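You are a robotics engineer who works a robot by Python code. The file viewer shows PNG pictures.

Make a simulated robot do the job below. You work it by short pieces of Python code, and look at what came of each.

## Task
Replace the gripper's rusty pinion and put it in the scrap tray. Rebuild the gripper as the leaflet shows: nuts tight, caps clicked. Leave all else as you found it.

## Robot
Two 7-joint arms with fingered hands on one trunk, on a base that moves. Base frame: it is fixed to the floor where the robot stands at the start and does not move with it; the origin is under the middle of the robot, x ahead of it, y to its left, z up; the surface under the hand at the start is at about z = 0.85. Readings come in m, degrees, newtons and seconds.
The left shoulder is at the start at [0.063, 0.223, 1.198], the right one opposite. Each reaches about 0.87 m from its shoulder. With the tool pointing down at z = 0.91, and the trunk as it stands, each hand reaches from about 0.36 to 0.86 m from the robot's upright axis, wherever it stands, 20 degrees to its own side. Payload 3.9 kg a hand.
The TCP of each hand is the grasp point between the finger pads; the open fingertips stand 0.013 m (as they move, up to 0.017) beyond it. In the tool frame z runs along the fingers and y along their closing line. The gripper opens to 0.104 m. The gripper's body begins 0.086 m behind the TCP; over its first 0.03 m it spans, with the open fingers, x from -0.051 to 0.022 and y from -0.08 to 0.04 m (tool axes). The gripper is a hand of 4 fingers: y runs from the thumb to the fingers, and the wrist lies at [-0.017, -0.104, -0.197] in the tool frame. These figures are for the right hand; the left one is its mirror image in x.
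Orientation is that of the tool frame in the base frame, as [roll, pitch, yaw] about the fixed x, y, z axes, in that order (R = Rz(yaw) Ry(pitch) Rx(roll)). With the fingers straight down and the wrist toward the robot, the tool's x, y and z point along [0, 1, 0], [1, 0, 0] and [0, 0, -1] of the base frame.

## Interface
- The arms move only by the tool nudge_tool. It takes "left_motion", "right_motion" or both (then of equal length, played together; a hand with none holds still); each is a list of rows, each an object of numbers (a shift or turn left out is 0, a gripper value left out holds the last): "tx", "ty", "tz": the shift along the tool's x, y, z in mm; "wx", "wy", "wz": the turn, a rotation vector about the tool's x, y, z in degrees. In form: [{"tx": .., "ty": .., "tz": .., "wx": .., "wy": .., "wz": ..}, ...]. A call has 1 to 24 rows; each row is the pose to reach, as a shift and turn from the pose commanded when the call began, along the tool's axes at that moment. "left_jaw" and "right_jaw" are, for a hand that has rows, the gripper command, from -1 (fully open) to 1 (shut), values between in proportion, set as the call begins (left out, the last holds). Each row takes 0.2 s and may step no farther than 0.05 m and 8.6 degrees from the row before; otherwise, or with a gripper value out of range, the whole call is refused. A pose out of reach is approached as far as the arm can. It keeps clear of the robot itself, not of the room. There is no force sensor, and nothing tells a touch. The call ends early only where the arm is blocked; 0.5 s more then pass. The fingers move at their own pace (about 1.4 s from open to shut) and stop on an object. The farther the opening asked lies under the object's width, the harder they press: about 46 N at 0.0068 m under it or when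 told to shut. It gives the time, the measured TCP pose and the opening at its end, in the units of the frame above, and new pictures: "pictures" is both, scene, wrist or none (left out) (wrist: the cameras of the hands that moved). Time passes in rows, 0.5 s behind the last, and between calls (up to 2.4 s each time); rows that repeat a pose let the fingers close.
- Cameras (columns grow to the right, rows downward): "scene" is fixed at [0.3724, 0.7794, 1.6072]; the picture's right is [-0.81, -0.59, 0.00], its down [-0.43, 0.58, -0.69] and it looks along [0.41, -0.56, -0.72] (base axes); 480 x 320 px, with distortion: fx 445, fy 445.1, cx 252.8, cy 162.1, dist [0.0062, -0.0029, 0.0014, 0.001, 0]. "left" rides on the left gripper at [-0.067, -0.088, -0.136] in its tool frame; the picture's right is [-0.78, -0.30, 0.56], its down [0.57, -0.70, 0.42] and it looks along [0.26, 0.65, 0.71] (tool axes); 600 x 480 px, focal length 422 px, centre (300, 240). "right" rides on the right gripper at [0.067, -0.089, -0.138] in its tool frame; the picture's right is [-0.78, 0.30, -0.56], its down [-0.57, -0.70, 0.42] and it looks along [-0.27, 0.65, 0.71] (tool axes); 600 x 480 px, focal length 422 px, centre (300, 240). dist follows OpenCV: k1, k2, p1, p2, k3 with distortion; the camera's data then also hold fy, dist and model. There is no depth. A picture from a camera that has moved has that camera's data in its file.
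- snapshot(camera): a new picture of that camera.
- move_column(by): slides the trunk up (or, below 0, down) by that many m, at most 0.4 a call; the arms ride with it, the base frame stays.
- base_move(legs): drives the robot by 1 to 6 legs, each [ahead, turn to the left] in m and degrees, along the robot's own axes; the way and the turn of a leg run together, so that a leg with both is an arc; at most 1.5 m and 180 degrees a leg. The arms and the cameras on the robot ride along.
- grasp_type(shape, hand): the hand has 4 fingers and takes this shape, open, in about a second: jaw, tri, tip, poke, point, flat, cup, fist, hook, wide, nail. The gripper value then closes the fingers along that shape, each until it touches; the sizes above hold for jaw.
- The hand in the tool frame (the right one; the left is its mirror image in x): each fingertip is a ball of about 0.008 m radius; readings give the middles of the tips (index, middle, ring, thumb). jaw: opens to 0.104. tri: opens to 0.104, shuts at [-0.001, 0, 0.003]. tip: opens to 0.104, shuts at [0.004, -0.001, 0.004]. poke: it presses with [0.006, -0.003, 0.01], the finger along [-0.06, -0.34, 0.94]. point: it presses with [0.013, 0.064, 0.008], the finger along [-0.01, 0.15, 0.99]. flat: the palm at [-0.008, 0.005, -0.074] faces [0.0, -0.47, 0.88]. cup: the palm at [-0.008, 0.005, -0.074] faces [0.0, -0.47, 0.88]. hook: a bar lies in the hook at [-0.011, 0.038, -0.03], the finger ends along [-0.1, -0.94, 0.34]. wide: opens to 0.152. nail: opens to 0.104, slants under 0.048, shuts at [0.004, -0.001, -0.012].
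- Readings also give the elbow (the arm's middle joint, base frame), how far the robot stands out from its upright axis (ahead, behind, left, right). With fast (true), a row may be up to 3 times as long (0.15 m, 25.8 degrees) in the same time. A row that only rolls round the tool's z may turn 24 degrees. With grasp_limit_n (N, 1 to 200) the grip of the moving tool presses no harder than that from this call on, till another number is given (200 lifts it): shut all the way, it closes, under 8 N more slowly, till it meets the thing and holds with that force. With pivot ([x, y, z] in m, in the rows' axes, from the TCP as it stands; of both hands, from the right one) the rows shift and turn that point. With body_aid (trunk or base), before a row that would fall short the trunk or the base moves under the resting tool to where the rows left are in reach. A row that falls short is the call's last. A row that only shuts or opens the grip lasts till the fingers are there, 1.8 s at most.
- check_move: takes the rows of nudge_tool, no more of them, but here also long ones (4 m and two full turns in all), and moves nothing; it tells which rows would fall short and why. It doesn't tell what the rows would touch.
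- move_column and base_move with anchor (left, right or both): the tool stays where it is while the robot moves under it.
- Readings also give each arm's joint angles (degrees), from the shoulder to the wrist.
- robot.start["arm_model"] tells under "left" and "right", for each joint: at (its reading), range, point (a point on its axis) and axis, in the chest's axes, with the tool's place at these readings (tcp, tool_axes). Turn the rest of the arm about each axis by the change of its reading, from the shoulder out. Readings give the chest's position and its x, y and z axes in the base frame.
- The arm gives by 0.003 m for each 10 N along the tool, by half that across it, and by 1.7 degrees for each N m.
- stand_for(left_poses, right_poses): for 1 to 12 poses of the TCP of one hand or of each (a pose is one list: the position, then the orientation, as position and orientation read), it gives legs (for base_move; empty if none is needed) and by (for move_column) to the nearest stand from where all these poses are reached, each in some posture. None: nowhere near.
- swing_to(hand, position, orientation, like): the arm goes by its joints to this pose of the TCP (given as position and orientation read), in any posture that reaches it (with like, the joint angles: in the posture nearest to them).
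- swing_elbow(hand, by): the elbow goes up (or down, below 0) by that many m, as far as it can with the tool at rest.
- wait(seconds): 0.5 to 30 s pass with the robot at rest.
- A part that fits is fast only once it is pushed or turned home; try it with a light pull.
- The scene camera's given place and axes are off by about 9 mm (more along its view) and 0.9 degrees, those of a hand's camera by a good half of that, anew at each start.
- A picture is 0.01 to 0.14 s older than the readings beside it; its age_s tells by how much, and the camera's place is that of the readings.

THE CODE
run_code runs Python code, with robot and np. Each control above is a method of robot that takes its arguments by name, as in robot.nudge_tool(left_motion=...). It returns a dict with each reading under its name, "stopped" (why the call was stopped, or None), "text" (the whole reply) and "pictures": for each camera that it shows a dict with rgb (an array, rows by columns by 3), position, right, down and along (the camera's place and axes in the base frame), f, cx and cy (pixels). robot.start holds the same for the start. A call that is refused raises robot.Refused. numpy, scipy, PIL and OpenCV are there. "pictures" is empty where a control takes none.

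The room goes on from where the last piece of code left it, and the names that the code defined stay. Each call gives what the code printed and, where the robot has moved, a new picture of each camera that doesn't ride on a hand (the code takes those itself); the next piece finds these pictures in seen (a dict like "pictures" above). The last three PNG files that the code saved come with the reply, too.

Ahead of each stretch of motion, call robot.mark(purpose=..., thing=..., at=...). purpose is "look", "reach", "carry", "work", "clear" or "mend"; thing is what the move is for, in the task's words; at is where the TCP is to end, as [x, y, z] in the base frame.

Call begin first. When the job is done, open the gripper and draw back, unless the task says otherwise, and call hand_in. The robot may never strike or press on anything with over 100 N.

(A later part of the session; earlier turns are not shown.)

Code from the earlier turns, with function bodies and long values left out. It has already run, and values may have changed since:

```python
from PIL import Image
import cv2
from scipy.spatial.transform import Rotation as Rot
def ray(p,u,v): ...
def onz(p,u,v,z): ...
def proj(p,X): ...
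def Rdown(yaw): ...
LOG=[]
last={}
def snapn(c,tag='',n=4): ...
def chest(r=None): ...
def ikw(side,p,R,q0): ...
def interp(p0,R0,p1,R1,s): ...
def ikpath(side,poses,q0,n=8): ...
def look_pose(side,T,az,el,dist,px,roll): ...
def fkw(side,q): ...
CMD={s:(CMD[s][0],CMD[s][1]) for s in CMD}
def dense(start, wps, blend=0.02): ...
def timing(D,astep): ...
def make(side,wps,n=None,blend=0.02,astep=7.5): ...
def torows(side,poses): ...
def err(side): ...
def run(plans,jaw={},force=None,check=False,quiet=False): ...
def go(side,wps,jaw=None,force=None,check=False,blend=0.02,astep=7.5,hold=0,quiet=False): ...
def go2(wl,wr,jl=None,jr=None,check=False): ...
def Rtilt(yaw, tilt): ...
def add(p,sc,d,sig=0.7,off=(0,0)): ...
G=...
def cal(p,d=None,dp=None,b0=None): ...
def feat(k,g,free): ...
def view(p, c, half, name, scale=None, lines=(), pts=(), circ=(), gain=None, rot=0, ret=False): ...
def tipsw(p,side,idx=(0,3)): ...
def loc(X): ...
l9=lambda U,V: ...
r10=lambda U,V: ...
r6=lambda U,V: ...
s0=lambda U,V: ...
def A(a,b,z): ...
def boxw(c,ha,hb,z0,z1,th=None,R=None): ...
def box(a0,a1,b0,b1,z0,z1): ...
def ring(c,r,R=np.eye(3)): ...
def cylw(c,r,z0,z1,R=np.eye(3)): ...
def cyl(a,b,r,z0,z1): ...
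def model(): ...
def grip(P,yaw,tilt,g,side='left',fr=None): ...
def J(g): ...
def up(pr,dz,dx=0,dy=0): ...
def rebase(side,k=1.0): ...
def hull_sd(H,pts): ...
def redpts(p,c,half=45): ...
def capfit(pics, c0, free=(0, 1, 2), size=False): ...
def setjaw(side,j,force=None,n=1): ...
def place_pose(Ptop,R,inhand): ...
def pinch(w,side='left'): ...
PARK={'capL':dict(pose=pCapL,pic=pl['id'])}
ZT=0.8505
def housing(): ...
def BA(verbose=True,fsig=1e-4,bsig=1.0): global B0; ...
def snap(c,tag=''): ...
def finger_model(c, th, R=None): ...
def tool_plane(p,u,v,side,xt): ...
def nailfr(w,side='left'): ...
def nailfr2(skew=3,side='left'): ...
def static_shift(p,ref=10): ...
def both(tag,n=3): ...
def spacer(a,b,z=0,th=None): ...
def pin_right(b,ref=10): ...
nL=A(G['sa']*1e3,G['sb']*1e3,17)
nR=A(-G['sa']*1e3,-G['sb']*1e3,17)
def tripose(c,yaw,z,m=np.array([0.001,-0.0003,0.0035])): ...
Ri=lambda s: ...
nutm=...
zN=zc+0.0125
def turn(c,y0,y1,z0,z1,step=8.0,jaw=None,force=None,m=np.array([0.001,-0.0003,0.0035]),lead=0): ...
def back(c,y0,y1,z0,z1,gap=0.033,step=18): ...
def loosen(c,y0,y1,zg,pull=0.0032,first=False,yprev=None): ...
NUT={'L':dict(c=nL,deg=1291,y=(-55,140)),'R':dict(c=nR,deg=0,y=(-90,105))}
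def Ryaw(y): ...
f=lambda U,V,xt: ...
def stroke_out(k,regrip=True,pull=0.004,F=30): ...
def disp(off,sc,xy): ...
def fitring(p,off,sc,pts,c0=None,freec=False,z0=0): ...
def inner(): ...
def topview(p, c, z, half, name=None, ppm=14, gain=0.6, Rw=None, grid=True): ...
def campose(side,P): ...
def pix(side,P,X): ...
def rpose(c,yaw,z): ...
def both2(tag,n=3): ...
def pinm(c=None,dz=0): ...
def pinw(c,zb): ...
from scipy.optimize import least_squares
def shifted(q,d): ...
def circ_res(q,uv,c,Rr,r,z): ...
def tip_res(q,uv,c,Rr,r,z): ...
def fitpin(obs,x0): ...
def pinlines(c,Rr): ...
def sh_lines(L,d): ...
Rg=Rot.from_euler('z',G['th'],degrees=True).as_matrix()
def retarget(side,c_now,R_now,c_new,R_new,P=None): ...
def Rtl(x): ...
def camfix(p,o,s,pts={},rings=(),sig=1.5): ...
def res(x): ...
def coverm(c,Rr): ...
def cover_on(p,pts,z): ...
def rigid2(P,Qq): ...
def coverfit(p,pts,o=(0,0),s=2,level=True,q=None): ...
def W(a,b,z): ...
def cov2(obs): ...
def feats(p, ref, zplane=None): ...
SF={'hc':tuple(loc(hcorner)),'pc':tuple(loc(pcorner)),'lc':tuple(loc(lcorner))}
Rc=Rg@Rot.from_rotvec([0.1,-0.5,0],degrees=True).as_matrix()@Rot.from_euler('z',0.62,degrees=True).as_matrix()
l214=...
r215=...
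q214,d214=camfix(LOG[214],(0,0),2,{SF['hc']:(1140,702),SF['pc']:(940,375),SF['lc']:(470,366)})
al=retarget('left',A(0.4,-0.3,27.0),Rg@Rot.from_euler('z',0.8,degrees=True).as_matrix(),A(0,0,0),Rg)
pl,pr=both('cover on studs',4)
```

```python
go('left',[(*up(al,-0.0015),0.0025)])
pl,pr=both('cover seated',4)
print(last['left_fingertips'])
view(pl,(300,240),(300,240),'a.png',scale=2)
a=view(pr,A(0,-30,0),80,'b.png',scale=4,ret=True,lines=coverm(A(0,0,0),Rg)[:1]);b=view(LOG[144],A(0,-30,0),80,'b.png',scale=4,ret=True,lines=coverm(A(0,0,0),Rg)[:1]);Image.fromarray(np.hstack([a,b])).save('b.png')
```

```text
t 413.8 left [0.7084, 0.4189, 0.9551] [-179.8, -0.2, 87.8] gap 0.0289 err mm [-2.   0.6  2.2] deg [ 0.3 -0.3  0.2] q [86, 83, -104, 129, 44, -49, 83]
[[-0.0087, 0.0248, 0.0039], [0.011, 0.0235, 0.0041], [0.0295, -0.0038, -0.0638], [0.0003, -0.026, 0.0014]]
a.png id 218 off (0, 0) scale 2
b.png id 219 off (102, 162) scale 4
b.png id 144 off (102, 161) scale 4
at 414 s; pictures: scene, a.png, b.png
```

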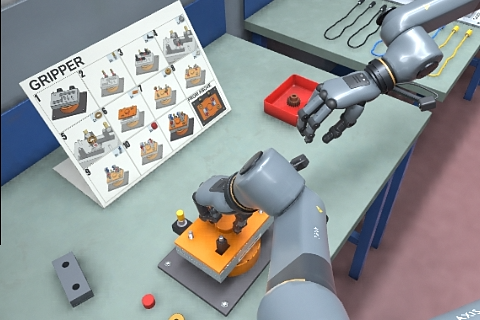

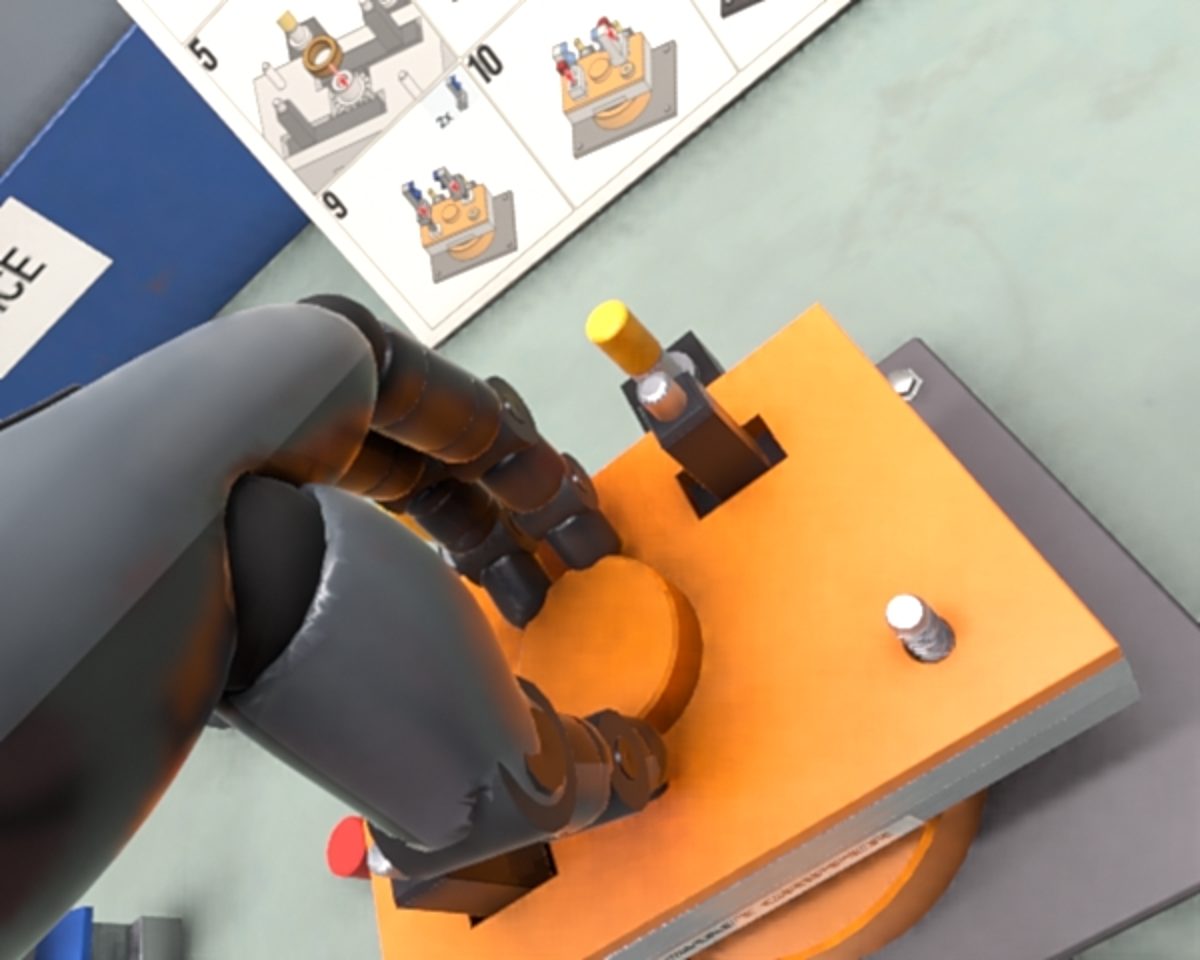

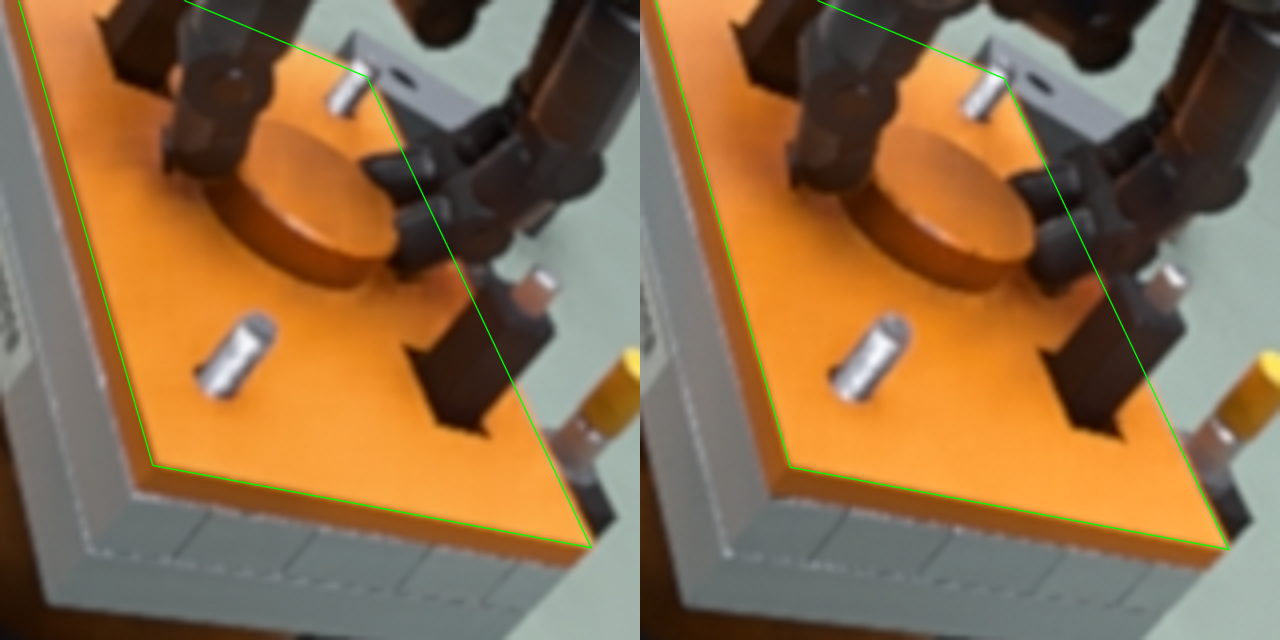

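```python
robot.mark(purpose='clear',thing='cover',at=up(al,0.05)[0].tolist())
go('left',[(*up(al,0.0),0.002)],jaw=J(0.0485),hold=1)
print(NUT,nL,nR,zN)
for p in LOG[79:143]:
    if p['cam']=='left':
        x,Rr=p['poses']['left'];print(p['id'],p['tag'],loc(x),'yaw',round(np.degrees(np.arctan2(Rr[1,0],Rr[0,0]))),np.round(np.array(p['tips']['left'])[[0,1,3]]*1000,1).tolist())
PARK['nutR']['c']=onz(cal(LOG[139]),*disp((235,230),5,(272,472)),ZT+0.0165);print(PARK['nutR']['c'])
```

```text
t 414.7 left [0.7084, 0.4189, 0.9547] [-179.8, 0.0, 87.8] gap 0.0398 err mm [-2.   0.6  0.3] deg [ 0.1 -0.3  0.2] q [86, 83, -104, 128, 44, -49, 83]
{'L': {'c': array([0.7453, 0.4768, 0.9577]), 'deg': 1486, 'y': (-55, 140), 'gap': 0.031}, 'R': {'c': array([0.6767, 0.3575, 0.9577]), 'deg': 1475, 'y': (-75, 100), 'gap': 0.031}} [0.7453 0.4768 0.9577] [0.6767 0.3575 0.9577] 0.953188981518363
79 nutL above [33.1 61.5 70.5] yaw -60 [[-12.2, 58.3, 3.3], [11.1, 55.2, 3.9], [0.3, -58.9, 1.8]]
81 nutL open [32.9 61.6 17.2] yaw -60 [[-8.2, 28.3, 4.2], [11.1, 28.0, 3.8], [-0.4, -28.8, 2.9]]
83 nutL closed [33.2 63.1 14.7] yaw -60 [[-8.0, 16.0, 4.4], [10.7, 18.2, 3.1], [0.1, -18.4, 1.9]]
85 nutL 45 [32.3 63.  15.7] yaw -15 [[-8.0, 16.0, 4.4], [10.5, 17.0, 2.9], [1.5, -18.9, 2.1]]
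87 nutL 180 [32.6 58.4 15.8] yaw 120 [[-8.0, 16.0, 4.4], [10.5, 17.0, 2.9], [-0.1, -17.8, 1.8]]
89 nutL back1 [33.1 63.8 16.4] yaw -55 [[-9.2, 25.5, 4.5], [10.7, 25.2, 4.2], [0.3, -25.8, 3.4]]
91 nutL 360 [33.8 57.5 18.3] yaw 125 [[-8.6, 15.3, 3.8], [10.5, 17.2, 3.9], [-0.2, -18.5, 2.7]]
93 nut stroke [32.6 59.  17.6] yaw 130 [[-8.2, 16.9, 4.4], [10.7, 17.3, 4.0], [-0.8, -17.4, 2.7]]
95 nut stroke [32.9 58.3 18.6] yaw 130 [[-8.6, 16.9, 4.5], [11.3, 16.8, 3.8], [-1.3, -17.4, 3.5]]
97 nut stroke [34.9 58.9 19.7] yaw 130 [[-8.4, 15.4, 3.8], [10.6, 17.1, 4.5], [-0.2, -18.4, 3.6]]
99 nutL lift [34.9 58.3 18.7] yaw 136 [[-8.4, 15.4, 3.8], [10.6, 17.1, 4.5], [-0.2, -18.4, 3.6]]
101 nutL back5 [34.5 62.7 18.9] yaw -55 [[-9.0, 24.8, 3.6], [10.8, 24.1, 4.4], [0.3, -26.3, 3.3]]
103 nut stroke [35.1 57.5 20.8] yaw 130 [[-8.2, 14.6, 3.2], [11.3, 17.6, 4.6], [-0.4, -18.5, 2.6]]
105 nut stroke [34.7 56.2 21.1] yaw 130 [[-7.9, 14.7, 4.3], [10.9, 17.9, 3.0], [0.7, -18.3, 1.3]]
107 nutL back7 [34.  62.8 20.3] yaw -55 [[-8.7, 24.1, 4.0], [11.2, 23.7, 3.6], [-0.5, -25.4, 2.9]]
109 nut stroke [34.1 58.1 28.3] yaw 140 [[-8.2, 17.5, 4.0], [11.3, 17.4, 4.1], [-0.1, -18.2, 2.7]]
111 nutL off [33.  60.  47.8] yaw 100 [[-8.2, 17.5, 4.0], [11.1, 18.0, 4.1], [0.9, -17.9, 2.9]]
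113 nutL down [-21.3 169.2 -76.1] yaw 95 [[-8.2, 17.5, 4.0], [11.1, 18.0, 4.1], [0.9, -17.9, 2.9]]
114 nutL released [-21.4 169.2 -75.7] yaw 95 [[-9.6, 25.7, 3.6], [10.9, 26.6, 3.5], [0.5, -27.1, 2.8]]
116 nutR open [-33.9 -56.   14.7] yaw -75 [[-9.6, 25.7, 3.6], [10.9, 26.6, 3.5], [0.5, -27.1, 2.8]]
118 nut stroke [-34.6 -60.3  15.9] yaw 100 [[-7.6, 17.7, 4.6], [10.3, 16.5, 3.0], [0.8, -18.1, 1.7]]
120 nut stroke [-36.  -60.9  17. ] yaw 100 [[-8.1, 16.9, 4.5], [10.5, 18.1, 3.6], [1.3, -17.5, 2.8]]
122 nut stroke [-35.3 -61.6  18.7] yaw 100 [[-8.3, 18.1, 4.8], [10.7, 18.2, 2.2], [-0.3, -17.7, 2.6]]
124 nut stroke [-34.5 -63.9  17.5] yaw 100 [[-7.9, 16.0, 3.1], [11.3, 19.5, 3.2], [0.4, -16.7, 2.1]]
126 nut stroke [-35.7 -59.7  21.1] yaw 100 [[-7.6, 18.3, 4.1], [10.9, 15.8, 4.0], [-0.3, -18.2, 1.3]]
128 nut stroke [-34.9 -62.4  20.1] yaw 100 [[-8.5, 15.9, 3.9], [11.0, 17.6, 4.0], [1.2, -18.4, 2.9]]
130 nut stroke [-34.1 -61.1  20.5] yaw 100 [[-7.6, 15.7, 4.3], [10.6, 18.2, 4.5], [0.4, -18.8, 2.0]]
132 nut stroke [-36.  -63.   21.2] yaw 100 [[-7.0, 16.5, 3.9], [10.9, 19.2, 4.0], [0.0, -18.4, 2.2]]
134 nut stroke [-35.3 -61.7  24.6] yaw 100 [[-8.4, 16.9, 3.3], [10.1, 18.0, 4.1], [1.0, -18.5, 2.3]]
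136 nutR off [-33.9 -62.   42. ] yaw 92 [[-8.4, 16.9, 3.3], [10.1, 18.0, 4.1], [-0.2, -18.3, 2.8]]
138 nutR down [-99.7 168.8 -74.4] yaw 95 [[-7.7, 18.1, 3.1], [10.1, 18.0, 4.1], [-0.7, -18.0, 1.9]]
139 nutR released [-99.6 168.8 -74.5] yaw 95 [[-8.9, 26.1, 4.0], [11.5, 26.5, 4.5], [0.3, -27.1, 2.7]]
141 cover open [-0.8  0.6 13.7] yaw 89 [[-10.7, 32.0, 4.1], [10.6, 31.7, 3.3], [0.2, -33.3, 3.5]]
[0.6147 0.5872 0.867 ]
at 415 s; pictures: scene
```

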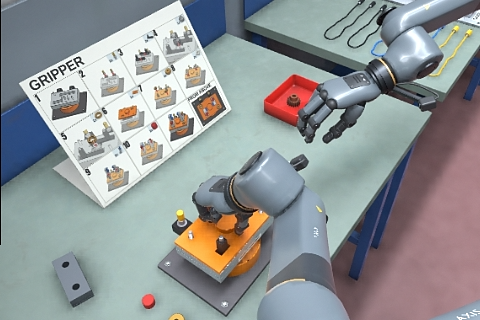

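```python
c0=CMD['left']
MN=np.array([0.002,0.0018,0.0035])
gn=tripose(PARK['nutL']['c'][:2]-[0.0005,0.001],95,ZT+0.012,MN);print(gn[0],PARK['nutL']['pose'][0],LOG[114]['cmd']['left'][0])
robot.mark(purpose='reach',thing='thumb nut',at=gn[0].tolist())
go('left',[(*up(c0,0.052),0.015,0.015),(np.array([0.695,0.575,1.005]),gn[1],0.03,0.03),(*up(gn,0.06),0.025,0.01),(*up(gn,0.028),0.012)],blend=0.03,jaw=J(0.0485))
pl,pr=both('nutL above2',4)
def nutw(c,zb): return [ring([c[0],c[1],zb+0.0165],13.7),ring([c[0],c[1],zb+0.0165],4.2),ring([c[0],c[1],zb+0.005],13.7)]
view(pl,(320,330),100,'a.png',scale=5,lines=nutw(PARK['nutL']['c'],ZT),circ=tipsw(pl,'left',(0,1,3)))
view(pr,A(0,0,0),130,'b.png',scale=4,lines=coverm(A(0,0,0),Rg)[:1])
```

```text
[0.6923 0.5839 0.866 ] [0.6912 0.5861 0.8658] [0.6912 0.5861 0.8658]
t 418.2 left [0.6904, 0.5858, 0.8938] [-180.0, 0.1, 95.0] gap 0.0498 err mm [-1.9  1.9 -0.2] deg [-0.1 -0.  -0. ] q [76, 98, -110, 120, 34, -31, 81]
a.png id 220 off (220, 230) scale 5
b.png id 221 off (43, 88) scale 4
at 418 s; pictures: scene, a.png, b.png
```

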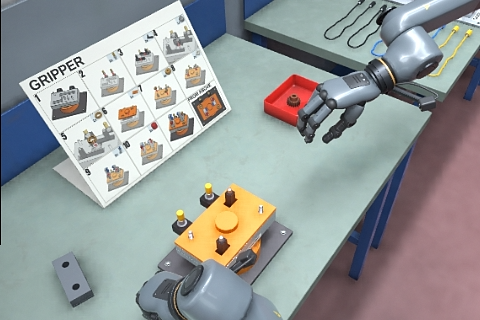

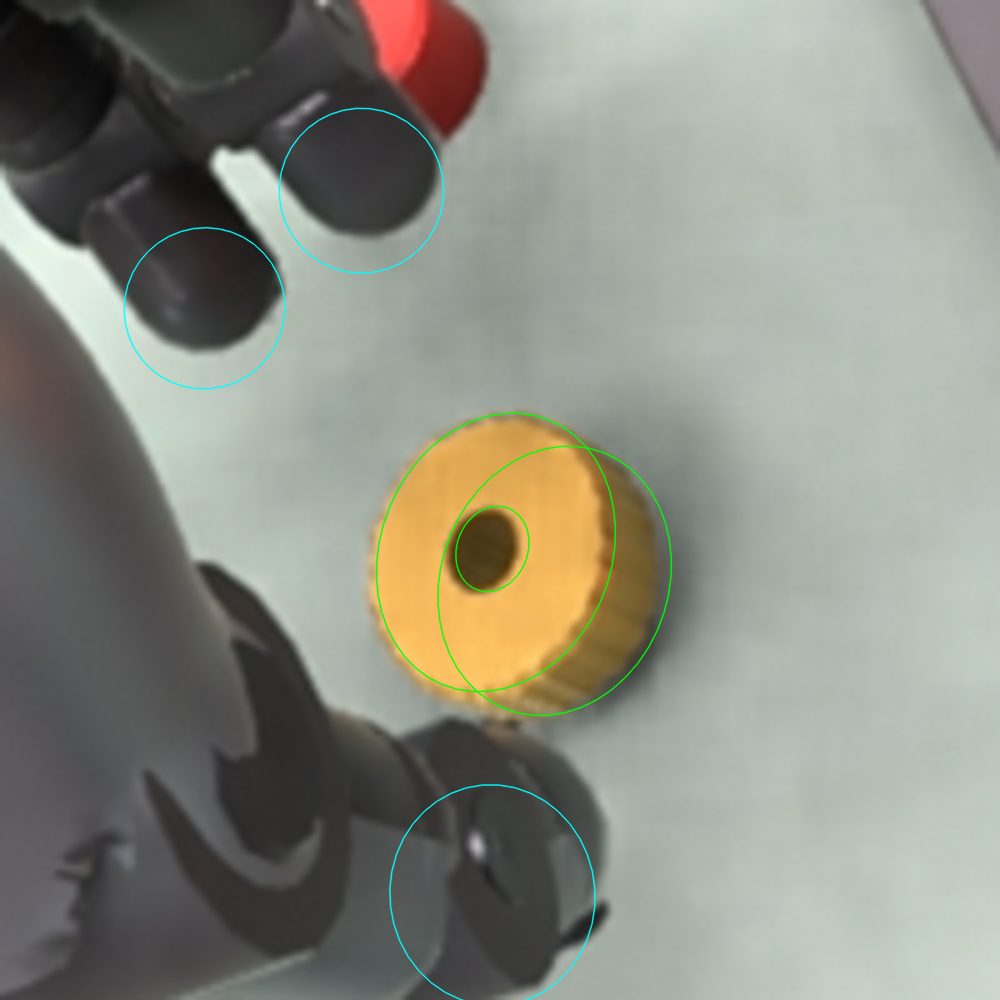

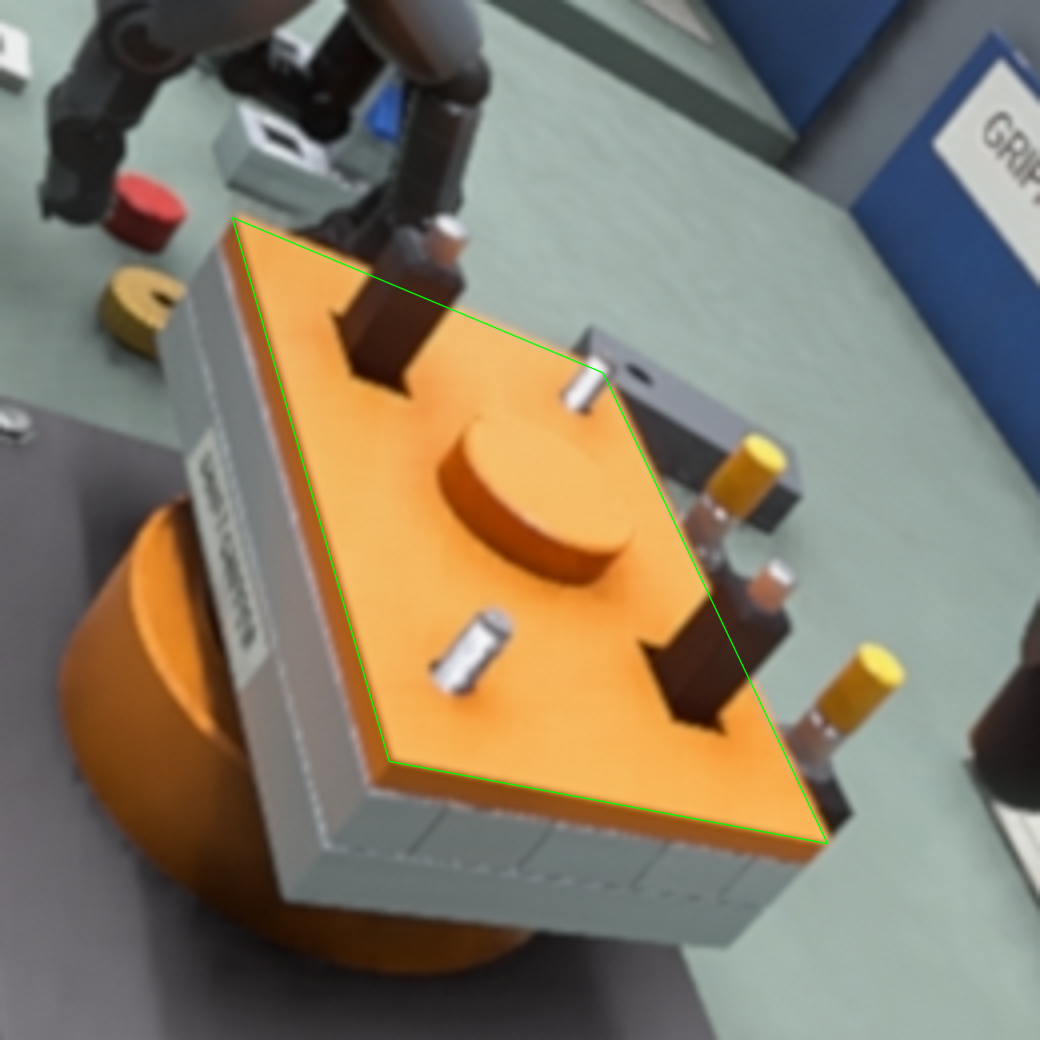

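```python
gn=(np.array([0.6940,0.5840,0.8660]),gn[1])
go('left',[(*gn,0.007)],jaw=J(0.037))
p0=snapn('left','nutL open2',2)
setjaw('left',1,force=20,n=3)
p1=snapn('left','nutL closed2',2)
robot.mark(purpose='carry',thing='thumb nut',at=(nL+[0,0,0.005]).tolist())
go('left',[(*up(gn,0.006),0.003),(*up(gn,0.03),0.01)],blend=0.001)
p2=snapn('left','nutL lifted2',3)
print(last['left_fingertips'])
Image.fromarray(np.hstack([view(p,(295,325),60,'',scale=4,ret=True) for p in (p0,p1,p2)])).save('a.png')
```

```text
t 419.9 left [0.6929, 0.5842, 0.867] [179.9, 0.1, 95.0] gap 0.0351 err mm [-1.1  0.2  1. ] deg [-0.1 -0.1  0. ] q [71, 94, -110, 117, 28, -30, 86]
t 421.4 left [0.6934, 0.5842, 0.8668] [179.9, 0.1, 95.0] gap 0.0186 err mm [-0.6  0.2  0.8] deg [-0.1 -0.1  0. ] q [71, 94, -110, 117, 28, -30, 86]
  tips [-0.0077, 0.0132, 0.0045] [0.0, -0.0178, 0.0022]
t 423.1 left [0.6941, 0.5843, 0.8955] [179.9, 0.1, 95.0] gap 0.0194 err mm [ 0.1  0.3 -0.5] deg [-0.1 -0.1  0. ] q [75, 97, -109, 120, 35, -32, 80]
[[-0.0077, 0.0132, 0.0045], [0.0102, 0.0192, 0.0036], [0.0297, -0.0051, -0.0638], [0.0, -0.0178, 0.0022]]
 id 222 off (235, 265) scale 4
 id 223 off (235, 265) scale 4
 id 224 off (235, 265) scale 4
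at 423 s; pictures: scene, a.png
```

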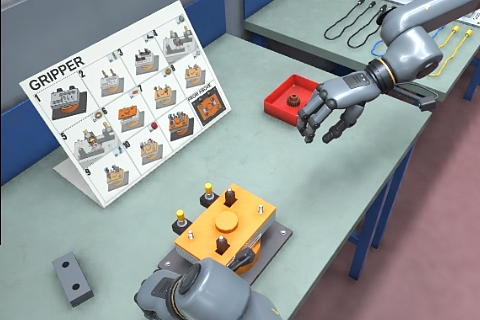

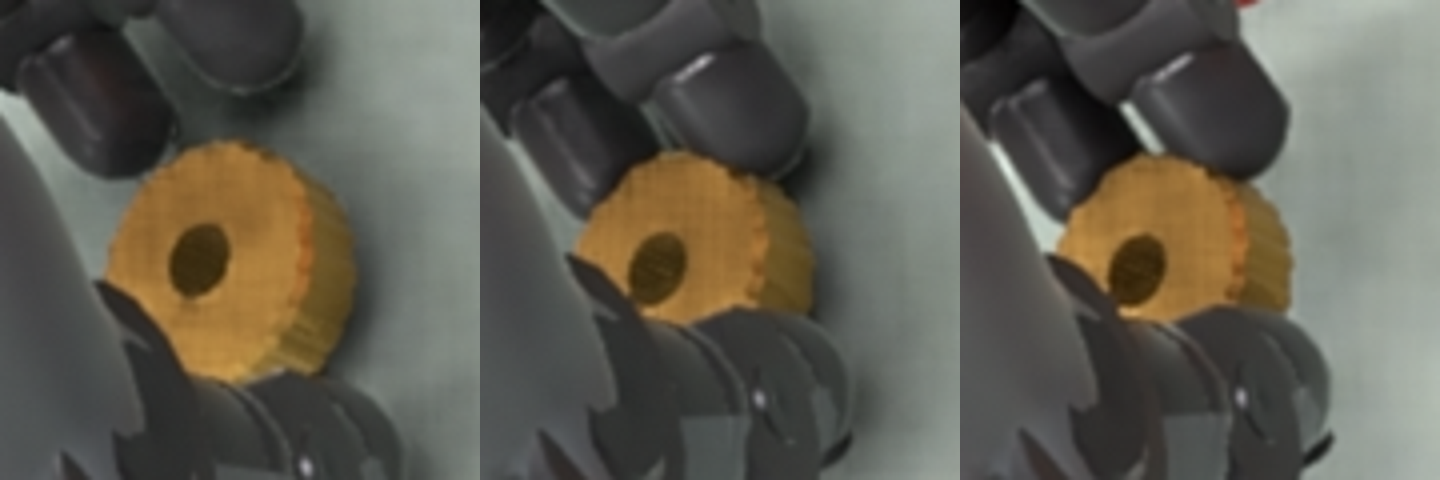

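```python
MN=np.array([0.0053,0.0006,0.0035])
hv=tripose(nL[:2]+[-0.0003,0.0008],135,G['zc']+0.021+0.0128,MN);print(hv[0])
wps=[(np.array([0.70,0.58,0.99]),Rdown(105),0.025,0.03),(*up(hv,0.022),0.02,0.012),(*hv,0.006)]
go('left',wps,blend=0.03)
pl,pr=both('nutL hover',6)
print(last['left_fingertips'])
view(pl,(300,330),70,'a.png',scale=7,gain=0.8)
view(pr,nL+[0,0,0.008],40,'b.png',scale=12,gain=0.7,lines=nutm(nL,21)+cyl(33.7,60,4,0,17))
```

```text
[0.7483 0.4734 0.978 ]
t 426.2 left [0.7484, 0.4742, 0.9785] [179.9, -0.2, 134.8] gap 0.0197 err mm [0.1 0.8 0.5] deg [ 0.2  0.1 -0.2] q [91, 73, -102, 118, 57, -78, 116]
[[-0.0082, 0.0127, 0.0027], [0.0102, 0.0192, 0.0036], [0.0297, -0.0051, -0.0638], [0.0, -0.0178, 0.0022]]
a.png id 225 off (230, 260) scale 7
b.png id 226 off (160, 131) scale 12
at 426 s; pictures: scene, a.png, b.png
```

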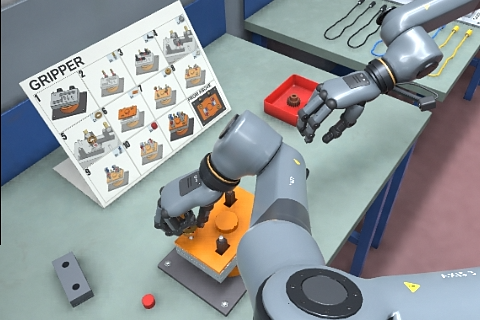

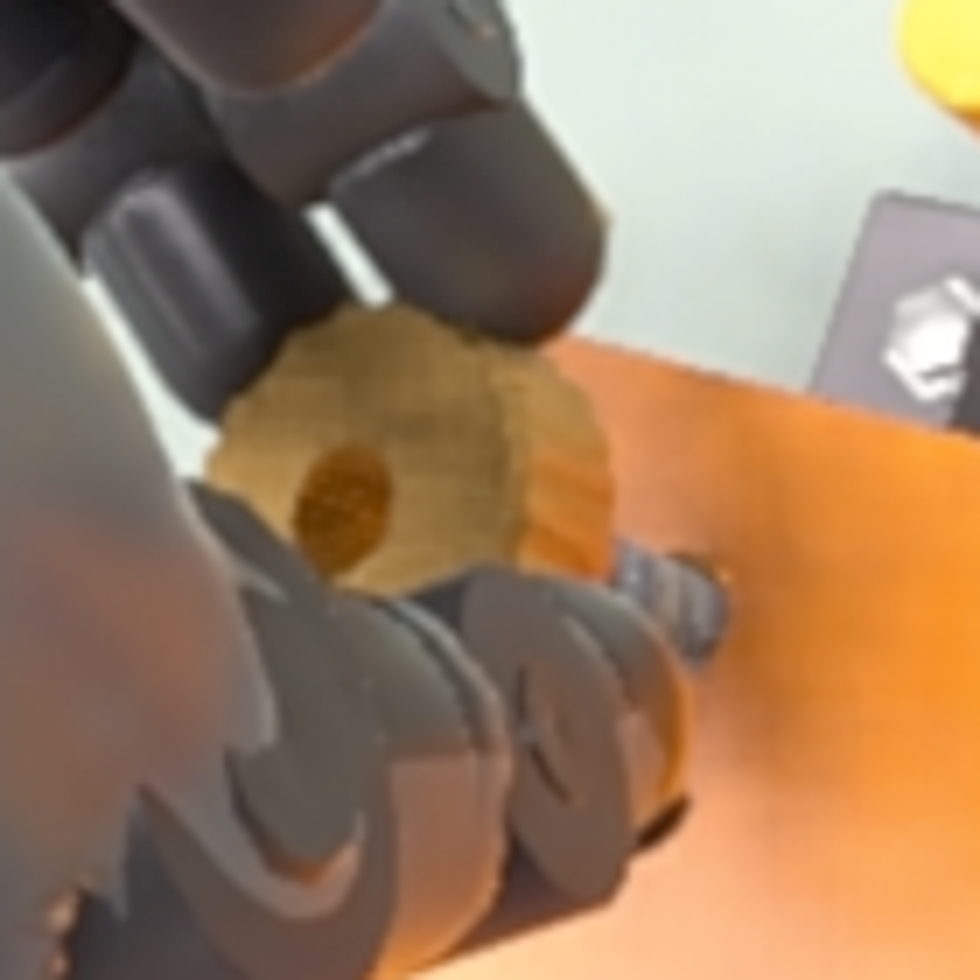

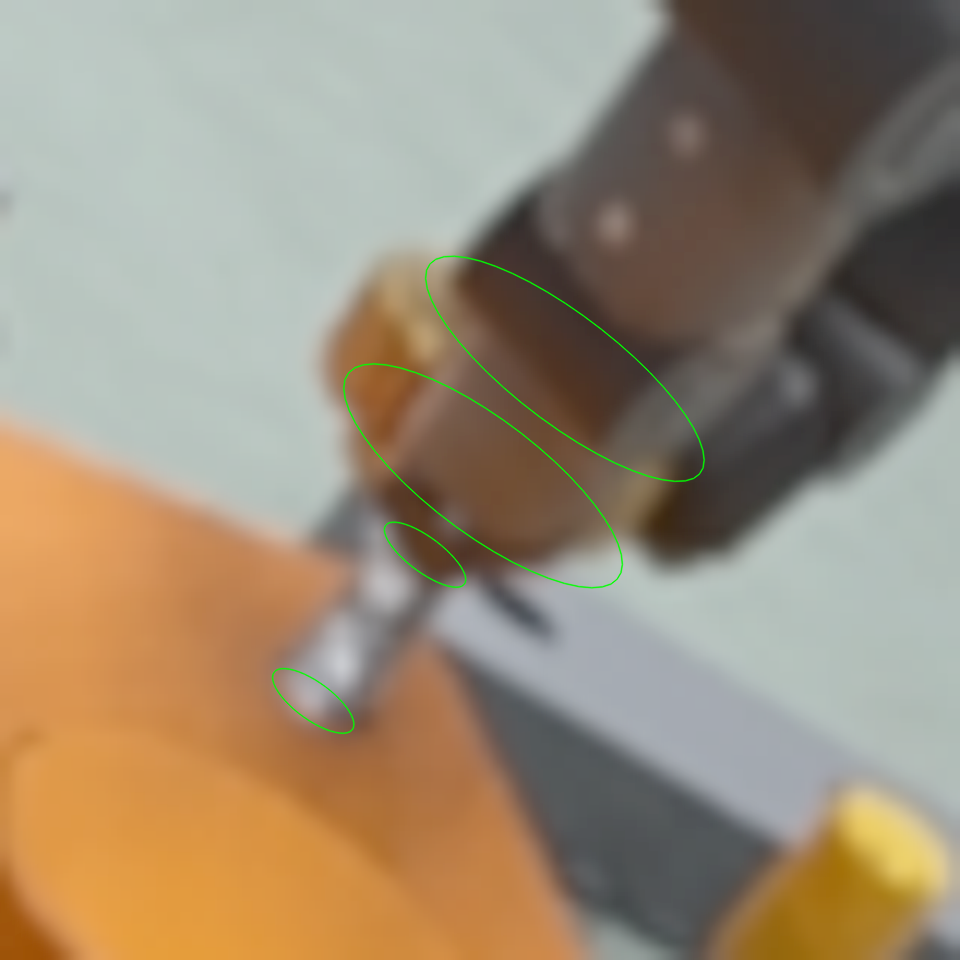

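```python
view(pl,(300,240),(300,240),'a.png',scale=2,lines=coverm(A(0,0,0),Rg)+cyl(33.7,60,4,0,17)+cyl(76.4,40,5,10,17.7),pts=[A(33.7,60,0)])
def in_tool(p,uv,zt,side='left'):
    o,d=ray(cal(p),*uv);x,Rr=p['poses'][side];o=Rr.T@(o-x);d=Rr.T@d;return o+d*(zt-o[2])/d[2]
for zt in (-0.001,0,0.001):
    t=in_tool(pl,disp((230,260),7,(343,508)),zt);x,Rr=pl['poses']['left'];print(zt,(t*1e3).round(1),loc(x+Rr@t))
print('stud base',loc(onz(cal(pl),*disp((230,260),7,(690,607)),G['zc'])))
a=view(LOG[109],(300,330),70,'',scale=4,gain=0.8,ret=True);b=view(LOG[103],(300,330),70,'',scale=4,gain=0.8,ret=True);Image.fromarray(np.hstack([a,b])).save('b.png')
a=view(LOG[110],nL+[0,0,0.008],40,'',scale=7,gain=0.7,ret=True,lines=nutm(nL,12));b=view(LOG[112],nL+[0,0,0.02],40,'',scale=7,gain=0.7,ret=True);Image.fromarray(np.hstack([a,b])).save('c.png')
```

```text
a.png id 225 off (0, 0) scale 2
-0.001 [ 6.7  0.4 -1. ] [32.3 62.5 38.8]
0 [7.3 1.  0. ] [32.3 63.3 37.8]
0.001 [7.8 1.7 1. ] [32.4 64.2 36.8]
stud base [35.8 61.2  0. ]
 id 109 off (230, 260) scale 4
 id 103 off (230, 260) scale 4
 id 110 off (160, 131) scale 7
 id 112 off (166, 122) scale 7
at 426 s; pictures: a.png, b.png, c.png
```

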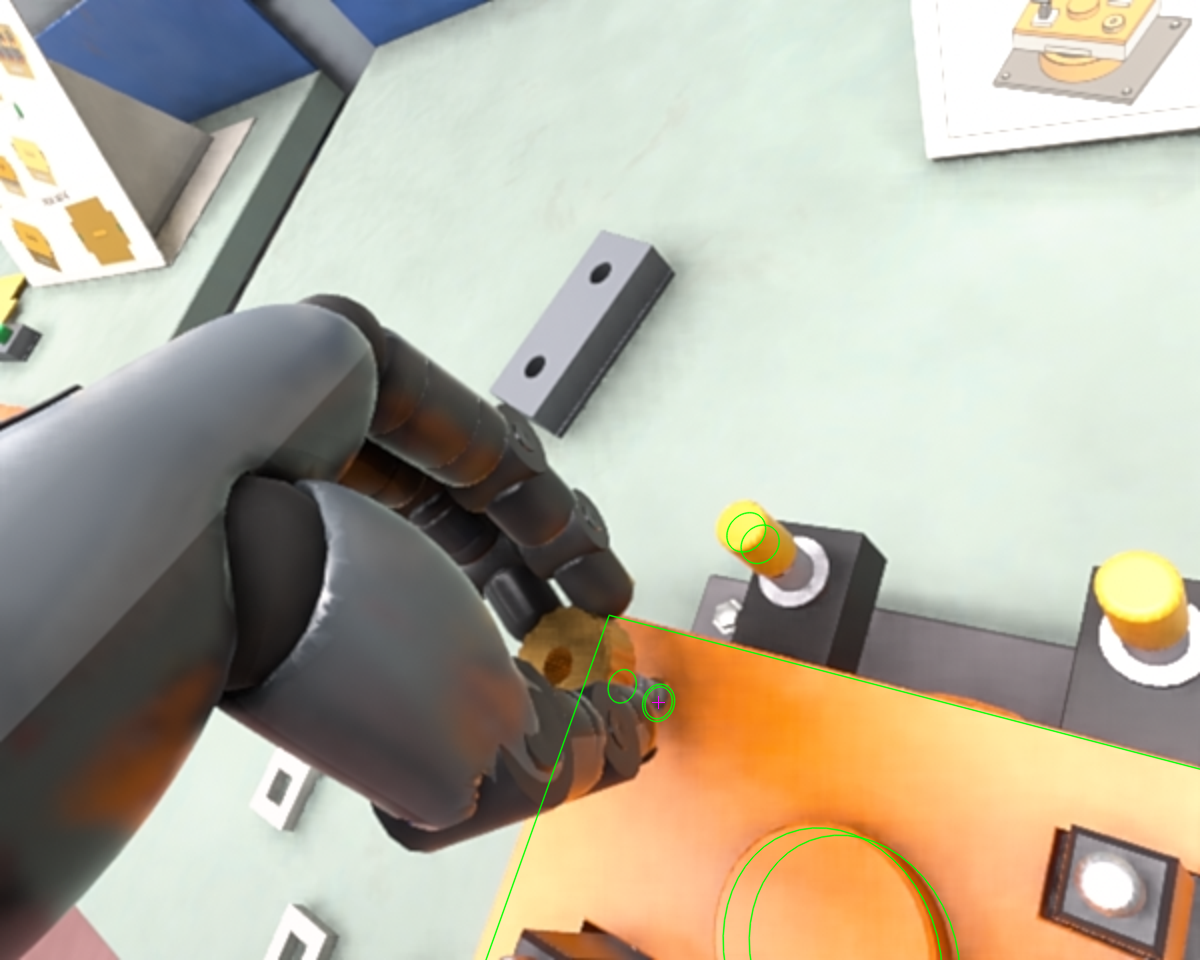

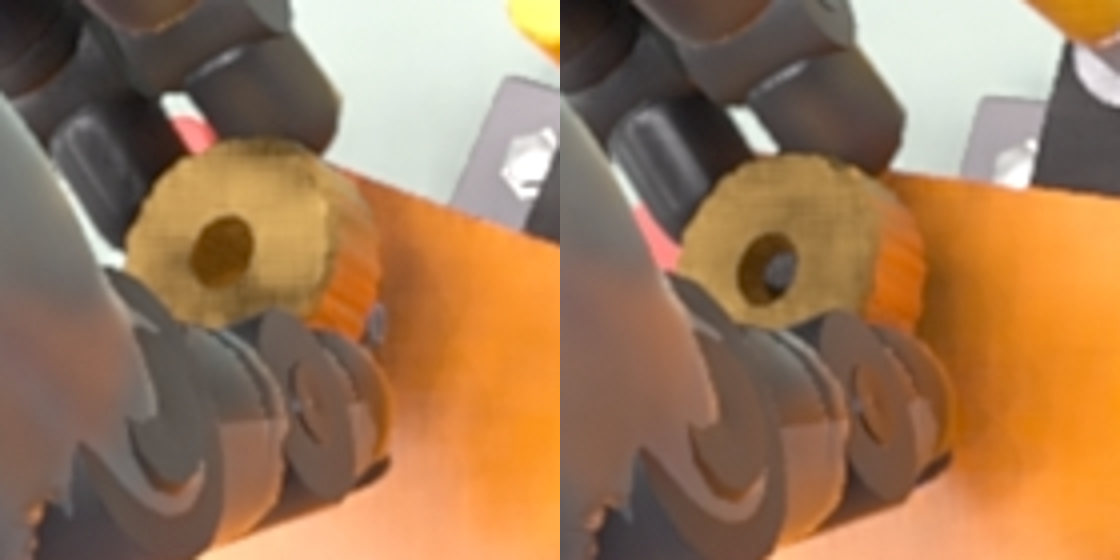

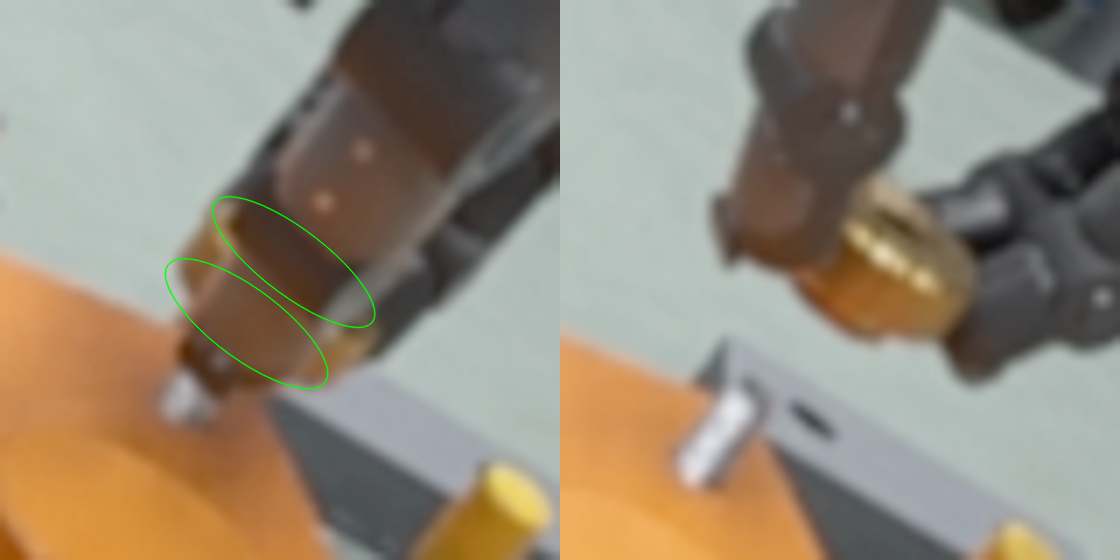

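```python
def nut_vs_stud(p,hole,base,o,s,zt):
    t=in_tool(p,disp(o,s,hole),zt);x,Rr=p['poses']['left'];n=loc(x+Rr@t);b=loc(onz(cal(p),*disp(o,s,base),G['zc']));print(p['id'],'tool',(t*1e3).round(1),'nut',n,'stud',b,'diff',(n-b)[:2].round(1))
for zt in(-0.001,0,0.001):
    nut_vs_stud(LOG[109],(222,251),(366,322),(230,260),4,zt)
    nut_vs_stud(pl,(343,508),(690,607),(230,260),7,zt)
def rimfit(p,o,s,ring_pts,hole,r=13.7):
    q=cal(p);x,Rr=p['poses']['left']
    def res(v):
        c=x+Rr@(v/1000);return circ_res(q,[np.array(disp(o,s,a)) for a in ring_pts],c,np.eye(3),r,0)+list(proj(q,c)-disp(o,s,hole))
    v=least_squares(res,[4.,1,0]).x;print(p['id'],'nut top in tool',v.round(2));return v
rimfit(pl,(230,260),7,[(207,465),(240,395),(300,335),(380,305),(450,335),(505,400),(520,480),(510,550)],(343,508))
rimfit(LOG[109],(230,260),4,[(127,240),(155,185),(200,152),(250,140),(300,165),(328,220),(325,280)],(222,251))
rimfit(LOG[224],(235,265),4,[(95,250),(120,200),(160,162),(205,153),(250,175),(275,225),(275,280)],(177,268))
rimfit(LOG[222],(235,265),4,[(107,265),(130,200),(170,155),(220,140),(270,160),(298,215),(297,280),(265,345),(230,380)],(199,260));
```

```text
109 tool [-0.3  2.5 -1. ] nut [35.9 59.9 29.3] stud [36.1 58.7  0. ] diff [-0.2  1.2]
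225 tool [ 6.7  0.4 -1. ] nut [32.3 62.5 38.8] stud [35.8 61.2  0. ] diff [-3.5  1.3]
109 tool [0.2 3.2 0. ] nut [35.9 60.7 28.3] stud [36.1 58.7  0. ] diff [-0.2  2. ]
225 tool [7.3 1.  0. ] nut [32.3 63.3 37.8] stud [35.8 61.2  0. ] diff [-3.5  2.1]
109 tool [0.7 3.8 1. ] nut [36.  61.6 27.3] stud [36.1 58.7  0. ] diff [-0.1  2.9]
225 tool [7.8 1.7 1. ] nut [32.4 64.2 36.8] stud [35.8 61.2  0. ] diff [-3.4  3. ]
225 nut top in tool [10.12  4.41  5.51]
109 nut top in tool [-1.04  0.6  -3.05]
224 nut top in tool [10.78  4.26  6.96]
222 nut top in tool [ 2.05 -0.24 -1.93]
at 426 s; pictures: none, as the robot has not moved
```

```python
h2=up(hv,-0.001,0.0032,-0.0008)
go('left',[(*h2,0.003),(*up(h2,-0.0075),0.0015)],blend=0.0003)
pl,pr=both('nutL entering',4)
print(last['left_fingertips'])
view(pl,(300,330),70,'a.png',scale=7,gain=0.8)
view(pr,nL+[0,0,0.008],40,'b.png',scale=12,gain=0.7,lines=nutm(nL,12.5)+cyl(33.7,60,4,0,17)[:1])
```

```text
t 428.0 left [0.7517, 0.4736, 0.9729] [179.8, -0.1, 135.3] gap 0.0198 err mm [0.2 1.  3.4] deg [ 0.2 -0.1  0.3] q [90, 72, -102, 116, 57, -78, 116]
[[-0.0077, 0.0126, 0.004], [0.0111, 0.0186, 0.0023], [0.0297, -0.0051, -0.0638], [-0.0014, -0.018, 0.0019]]
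a.png id 227 off (230, 260) scale 7
b.png id 228 off (160, 131) scale 12
at 428 s; pictures: scene, a.png, b.png
```

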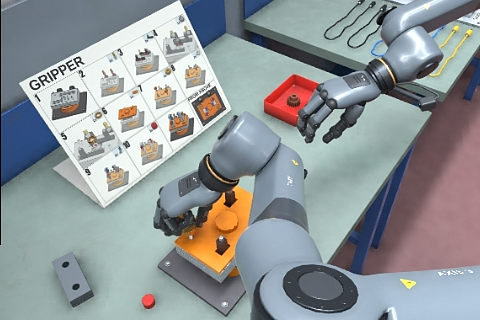

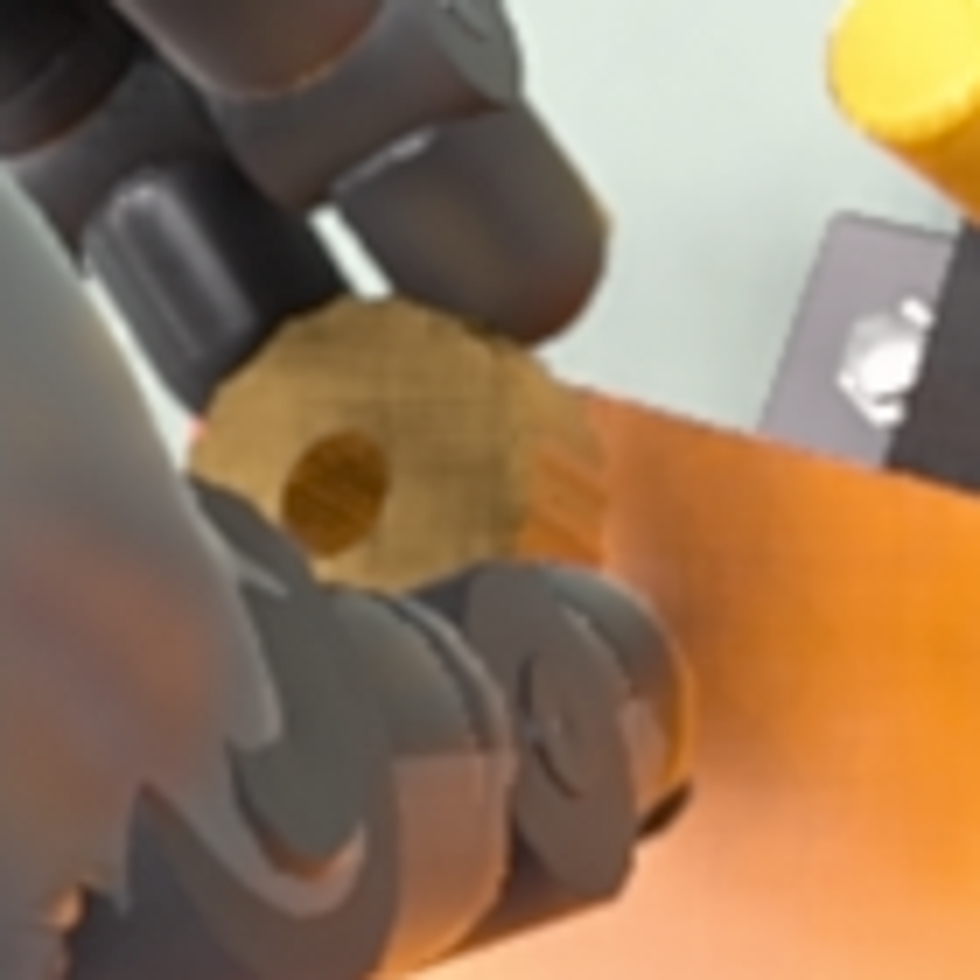

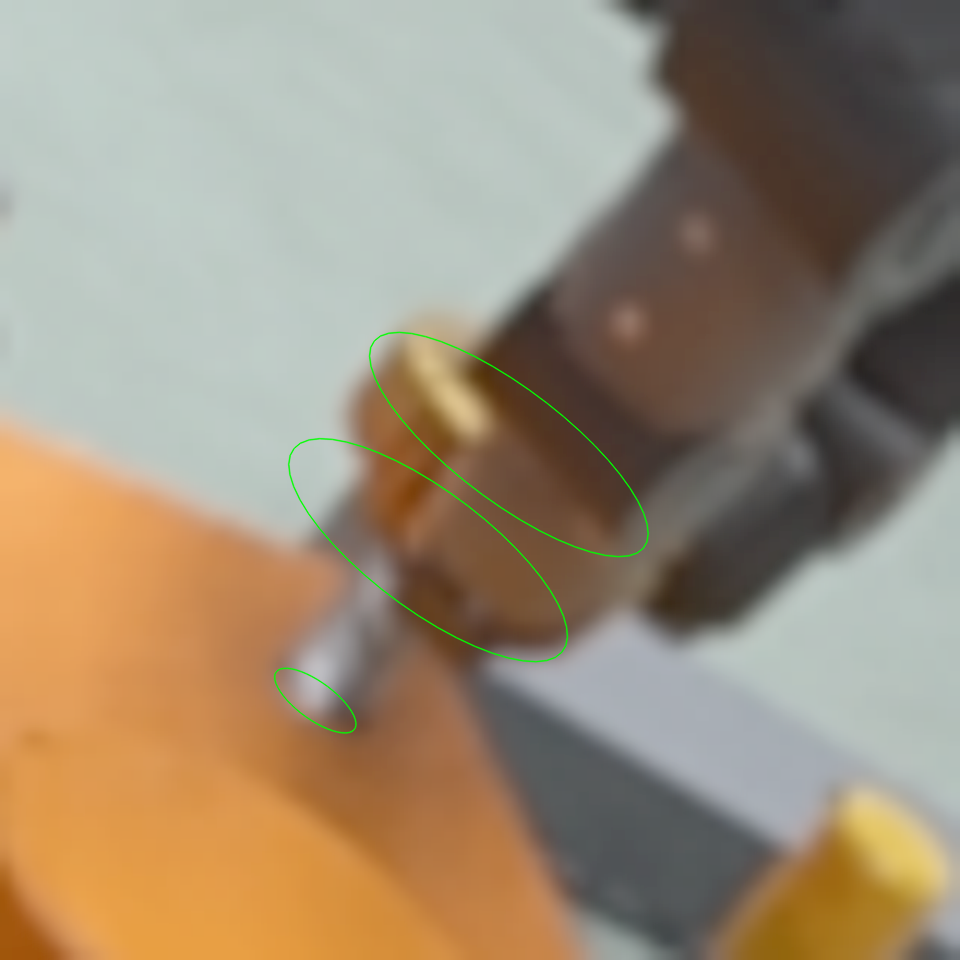

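```python
def track(p,pr_,X,half=14,srch=8,hw=None):
    # match a patch around world point X (rectified on its horizontal plane) from pr_ into p; returns pixel in pr_ and in p
    qa,qb=cal(pr_),cal(p);n=half*4;u=(np.arange(-n,n+1))/4/1000*0.5
    def rect(q,im,pad):
        uu=(np.arange(-n-pad,n+pad+1))/4/1000*0.5;Xs,Ys=np.meshgrid(uu,uu);P=np.array(X)+np.c_[Xs.ravel(),Ys.ravel(),0*Xs.ravel()];uv=proj(q,P);m=len(uu)
        g=im.astype(np.float32);return cv2.remap(g,(uv[0].reshape(m,m)-.5).astype(np.float32),(uv[1].reshape(m,m)-.5).astype(np.float32),cv2.INTER_CUBIC)
    pad=srch*4;r=cv2.matchTemplate(rect(qb,p['rgb'],pad),rect(qa,pr_['rgb'],0),cv2.TM_CCOEFF_NORMED);_,mx,_,l=cv2.minMaxLoc(r)
    d=(np.array(l)-pad)/4/1000*0.5;return proj(qb,np.array(X)+[d[0],d[1],0]),d*1e3,mx
def camrel(p,pr_,Xs,**k):
    ob=[]
    for X in Xs:
        uv,d,mx=track(p,pr_,X,**k);print('   ',loc(X),d.round(2),round(mx,3))
        if mx>0.85: ob.append((X,uv))
    q0=cal(p);r=least_squares(lambda d:np.r_[np.ravel([proj(shifted(q0,d),X)-uv for X,uv in ob]),np.array(d)*0.1],np.zeros(3));print('rel',r.x.round(2),np.sqrt(np.mean(r.fun**2)).round(2));return shifted(q0,r.x),r.x
q5=cal(LOG[225])
Xs=[onz(q5,*disp((0,0),2,xy),G['zc']+z/1000) for xy,z in [((743,525),17.7),((1140,585),17.7),((1107,883),36.5),((712,578),-84),((930,158),-90),((800,828),12),((600,270),-70)]]
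q227,d227=camrel(LOG[227],LOG[225],Xs,half=20,srch=10)
view(LOG[225],(328,347),20,'a.png',scale=24,gain=1.0,lines=[ring(A(35.5,61.6,0),4.7),ring(A(35.5,61.6,0),4),ring(A(35.5,61.6,10),4)])
view(LOG[227],(285,330),40,'b.png',scale=12,gain=0.8)
view(LOG[225],(285,330),40,'c.png',scale=12,gain=0.8)
```

```text
[78.  41.2 17.7] [1.12 0.12] 0.988
    [ 77.8 -39.5  17.7] [ 1.   -2.12] 0.766
    [ 27.5 -44.6  36.5] [ 1.12 -0.25] 0.748
    [ 88.7 110.2 -84. ] [-0.75  1.  ] 0.854
    [286.5  76.2 -90. ] [ 1.12 -0.12] 0.99
    [18.4 10.6 12. ] [0.75 0.  ] 0.884
    [227.2 218.5 -70. ] [ 0.88 -0.12] 0.998
rel [-0.63  0.13 -0.46] 0.68
a.png id 225 off (308, 327) scale 24
b.png id 227 off (245, 290) scale 12
c.png id 225 off (245, 290) scale 12
at 428 s; pictures: a.png, b.png, c.png
```

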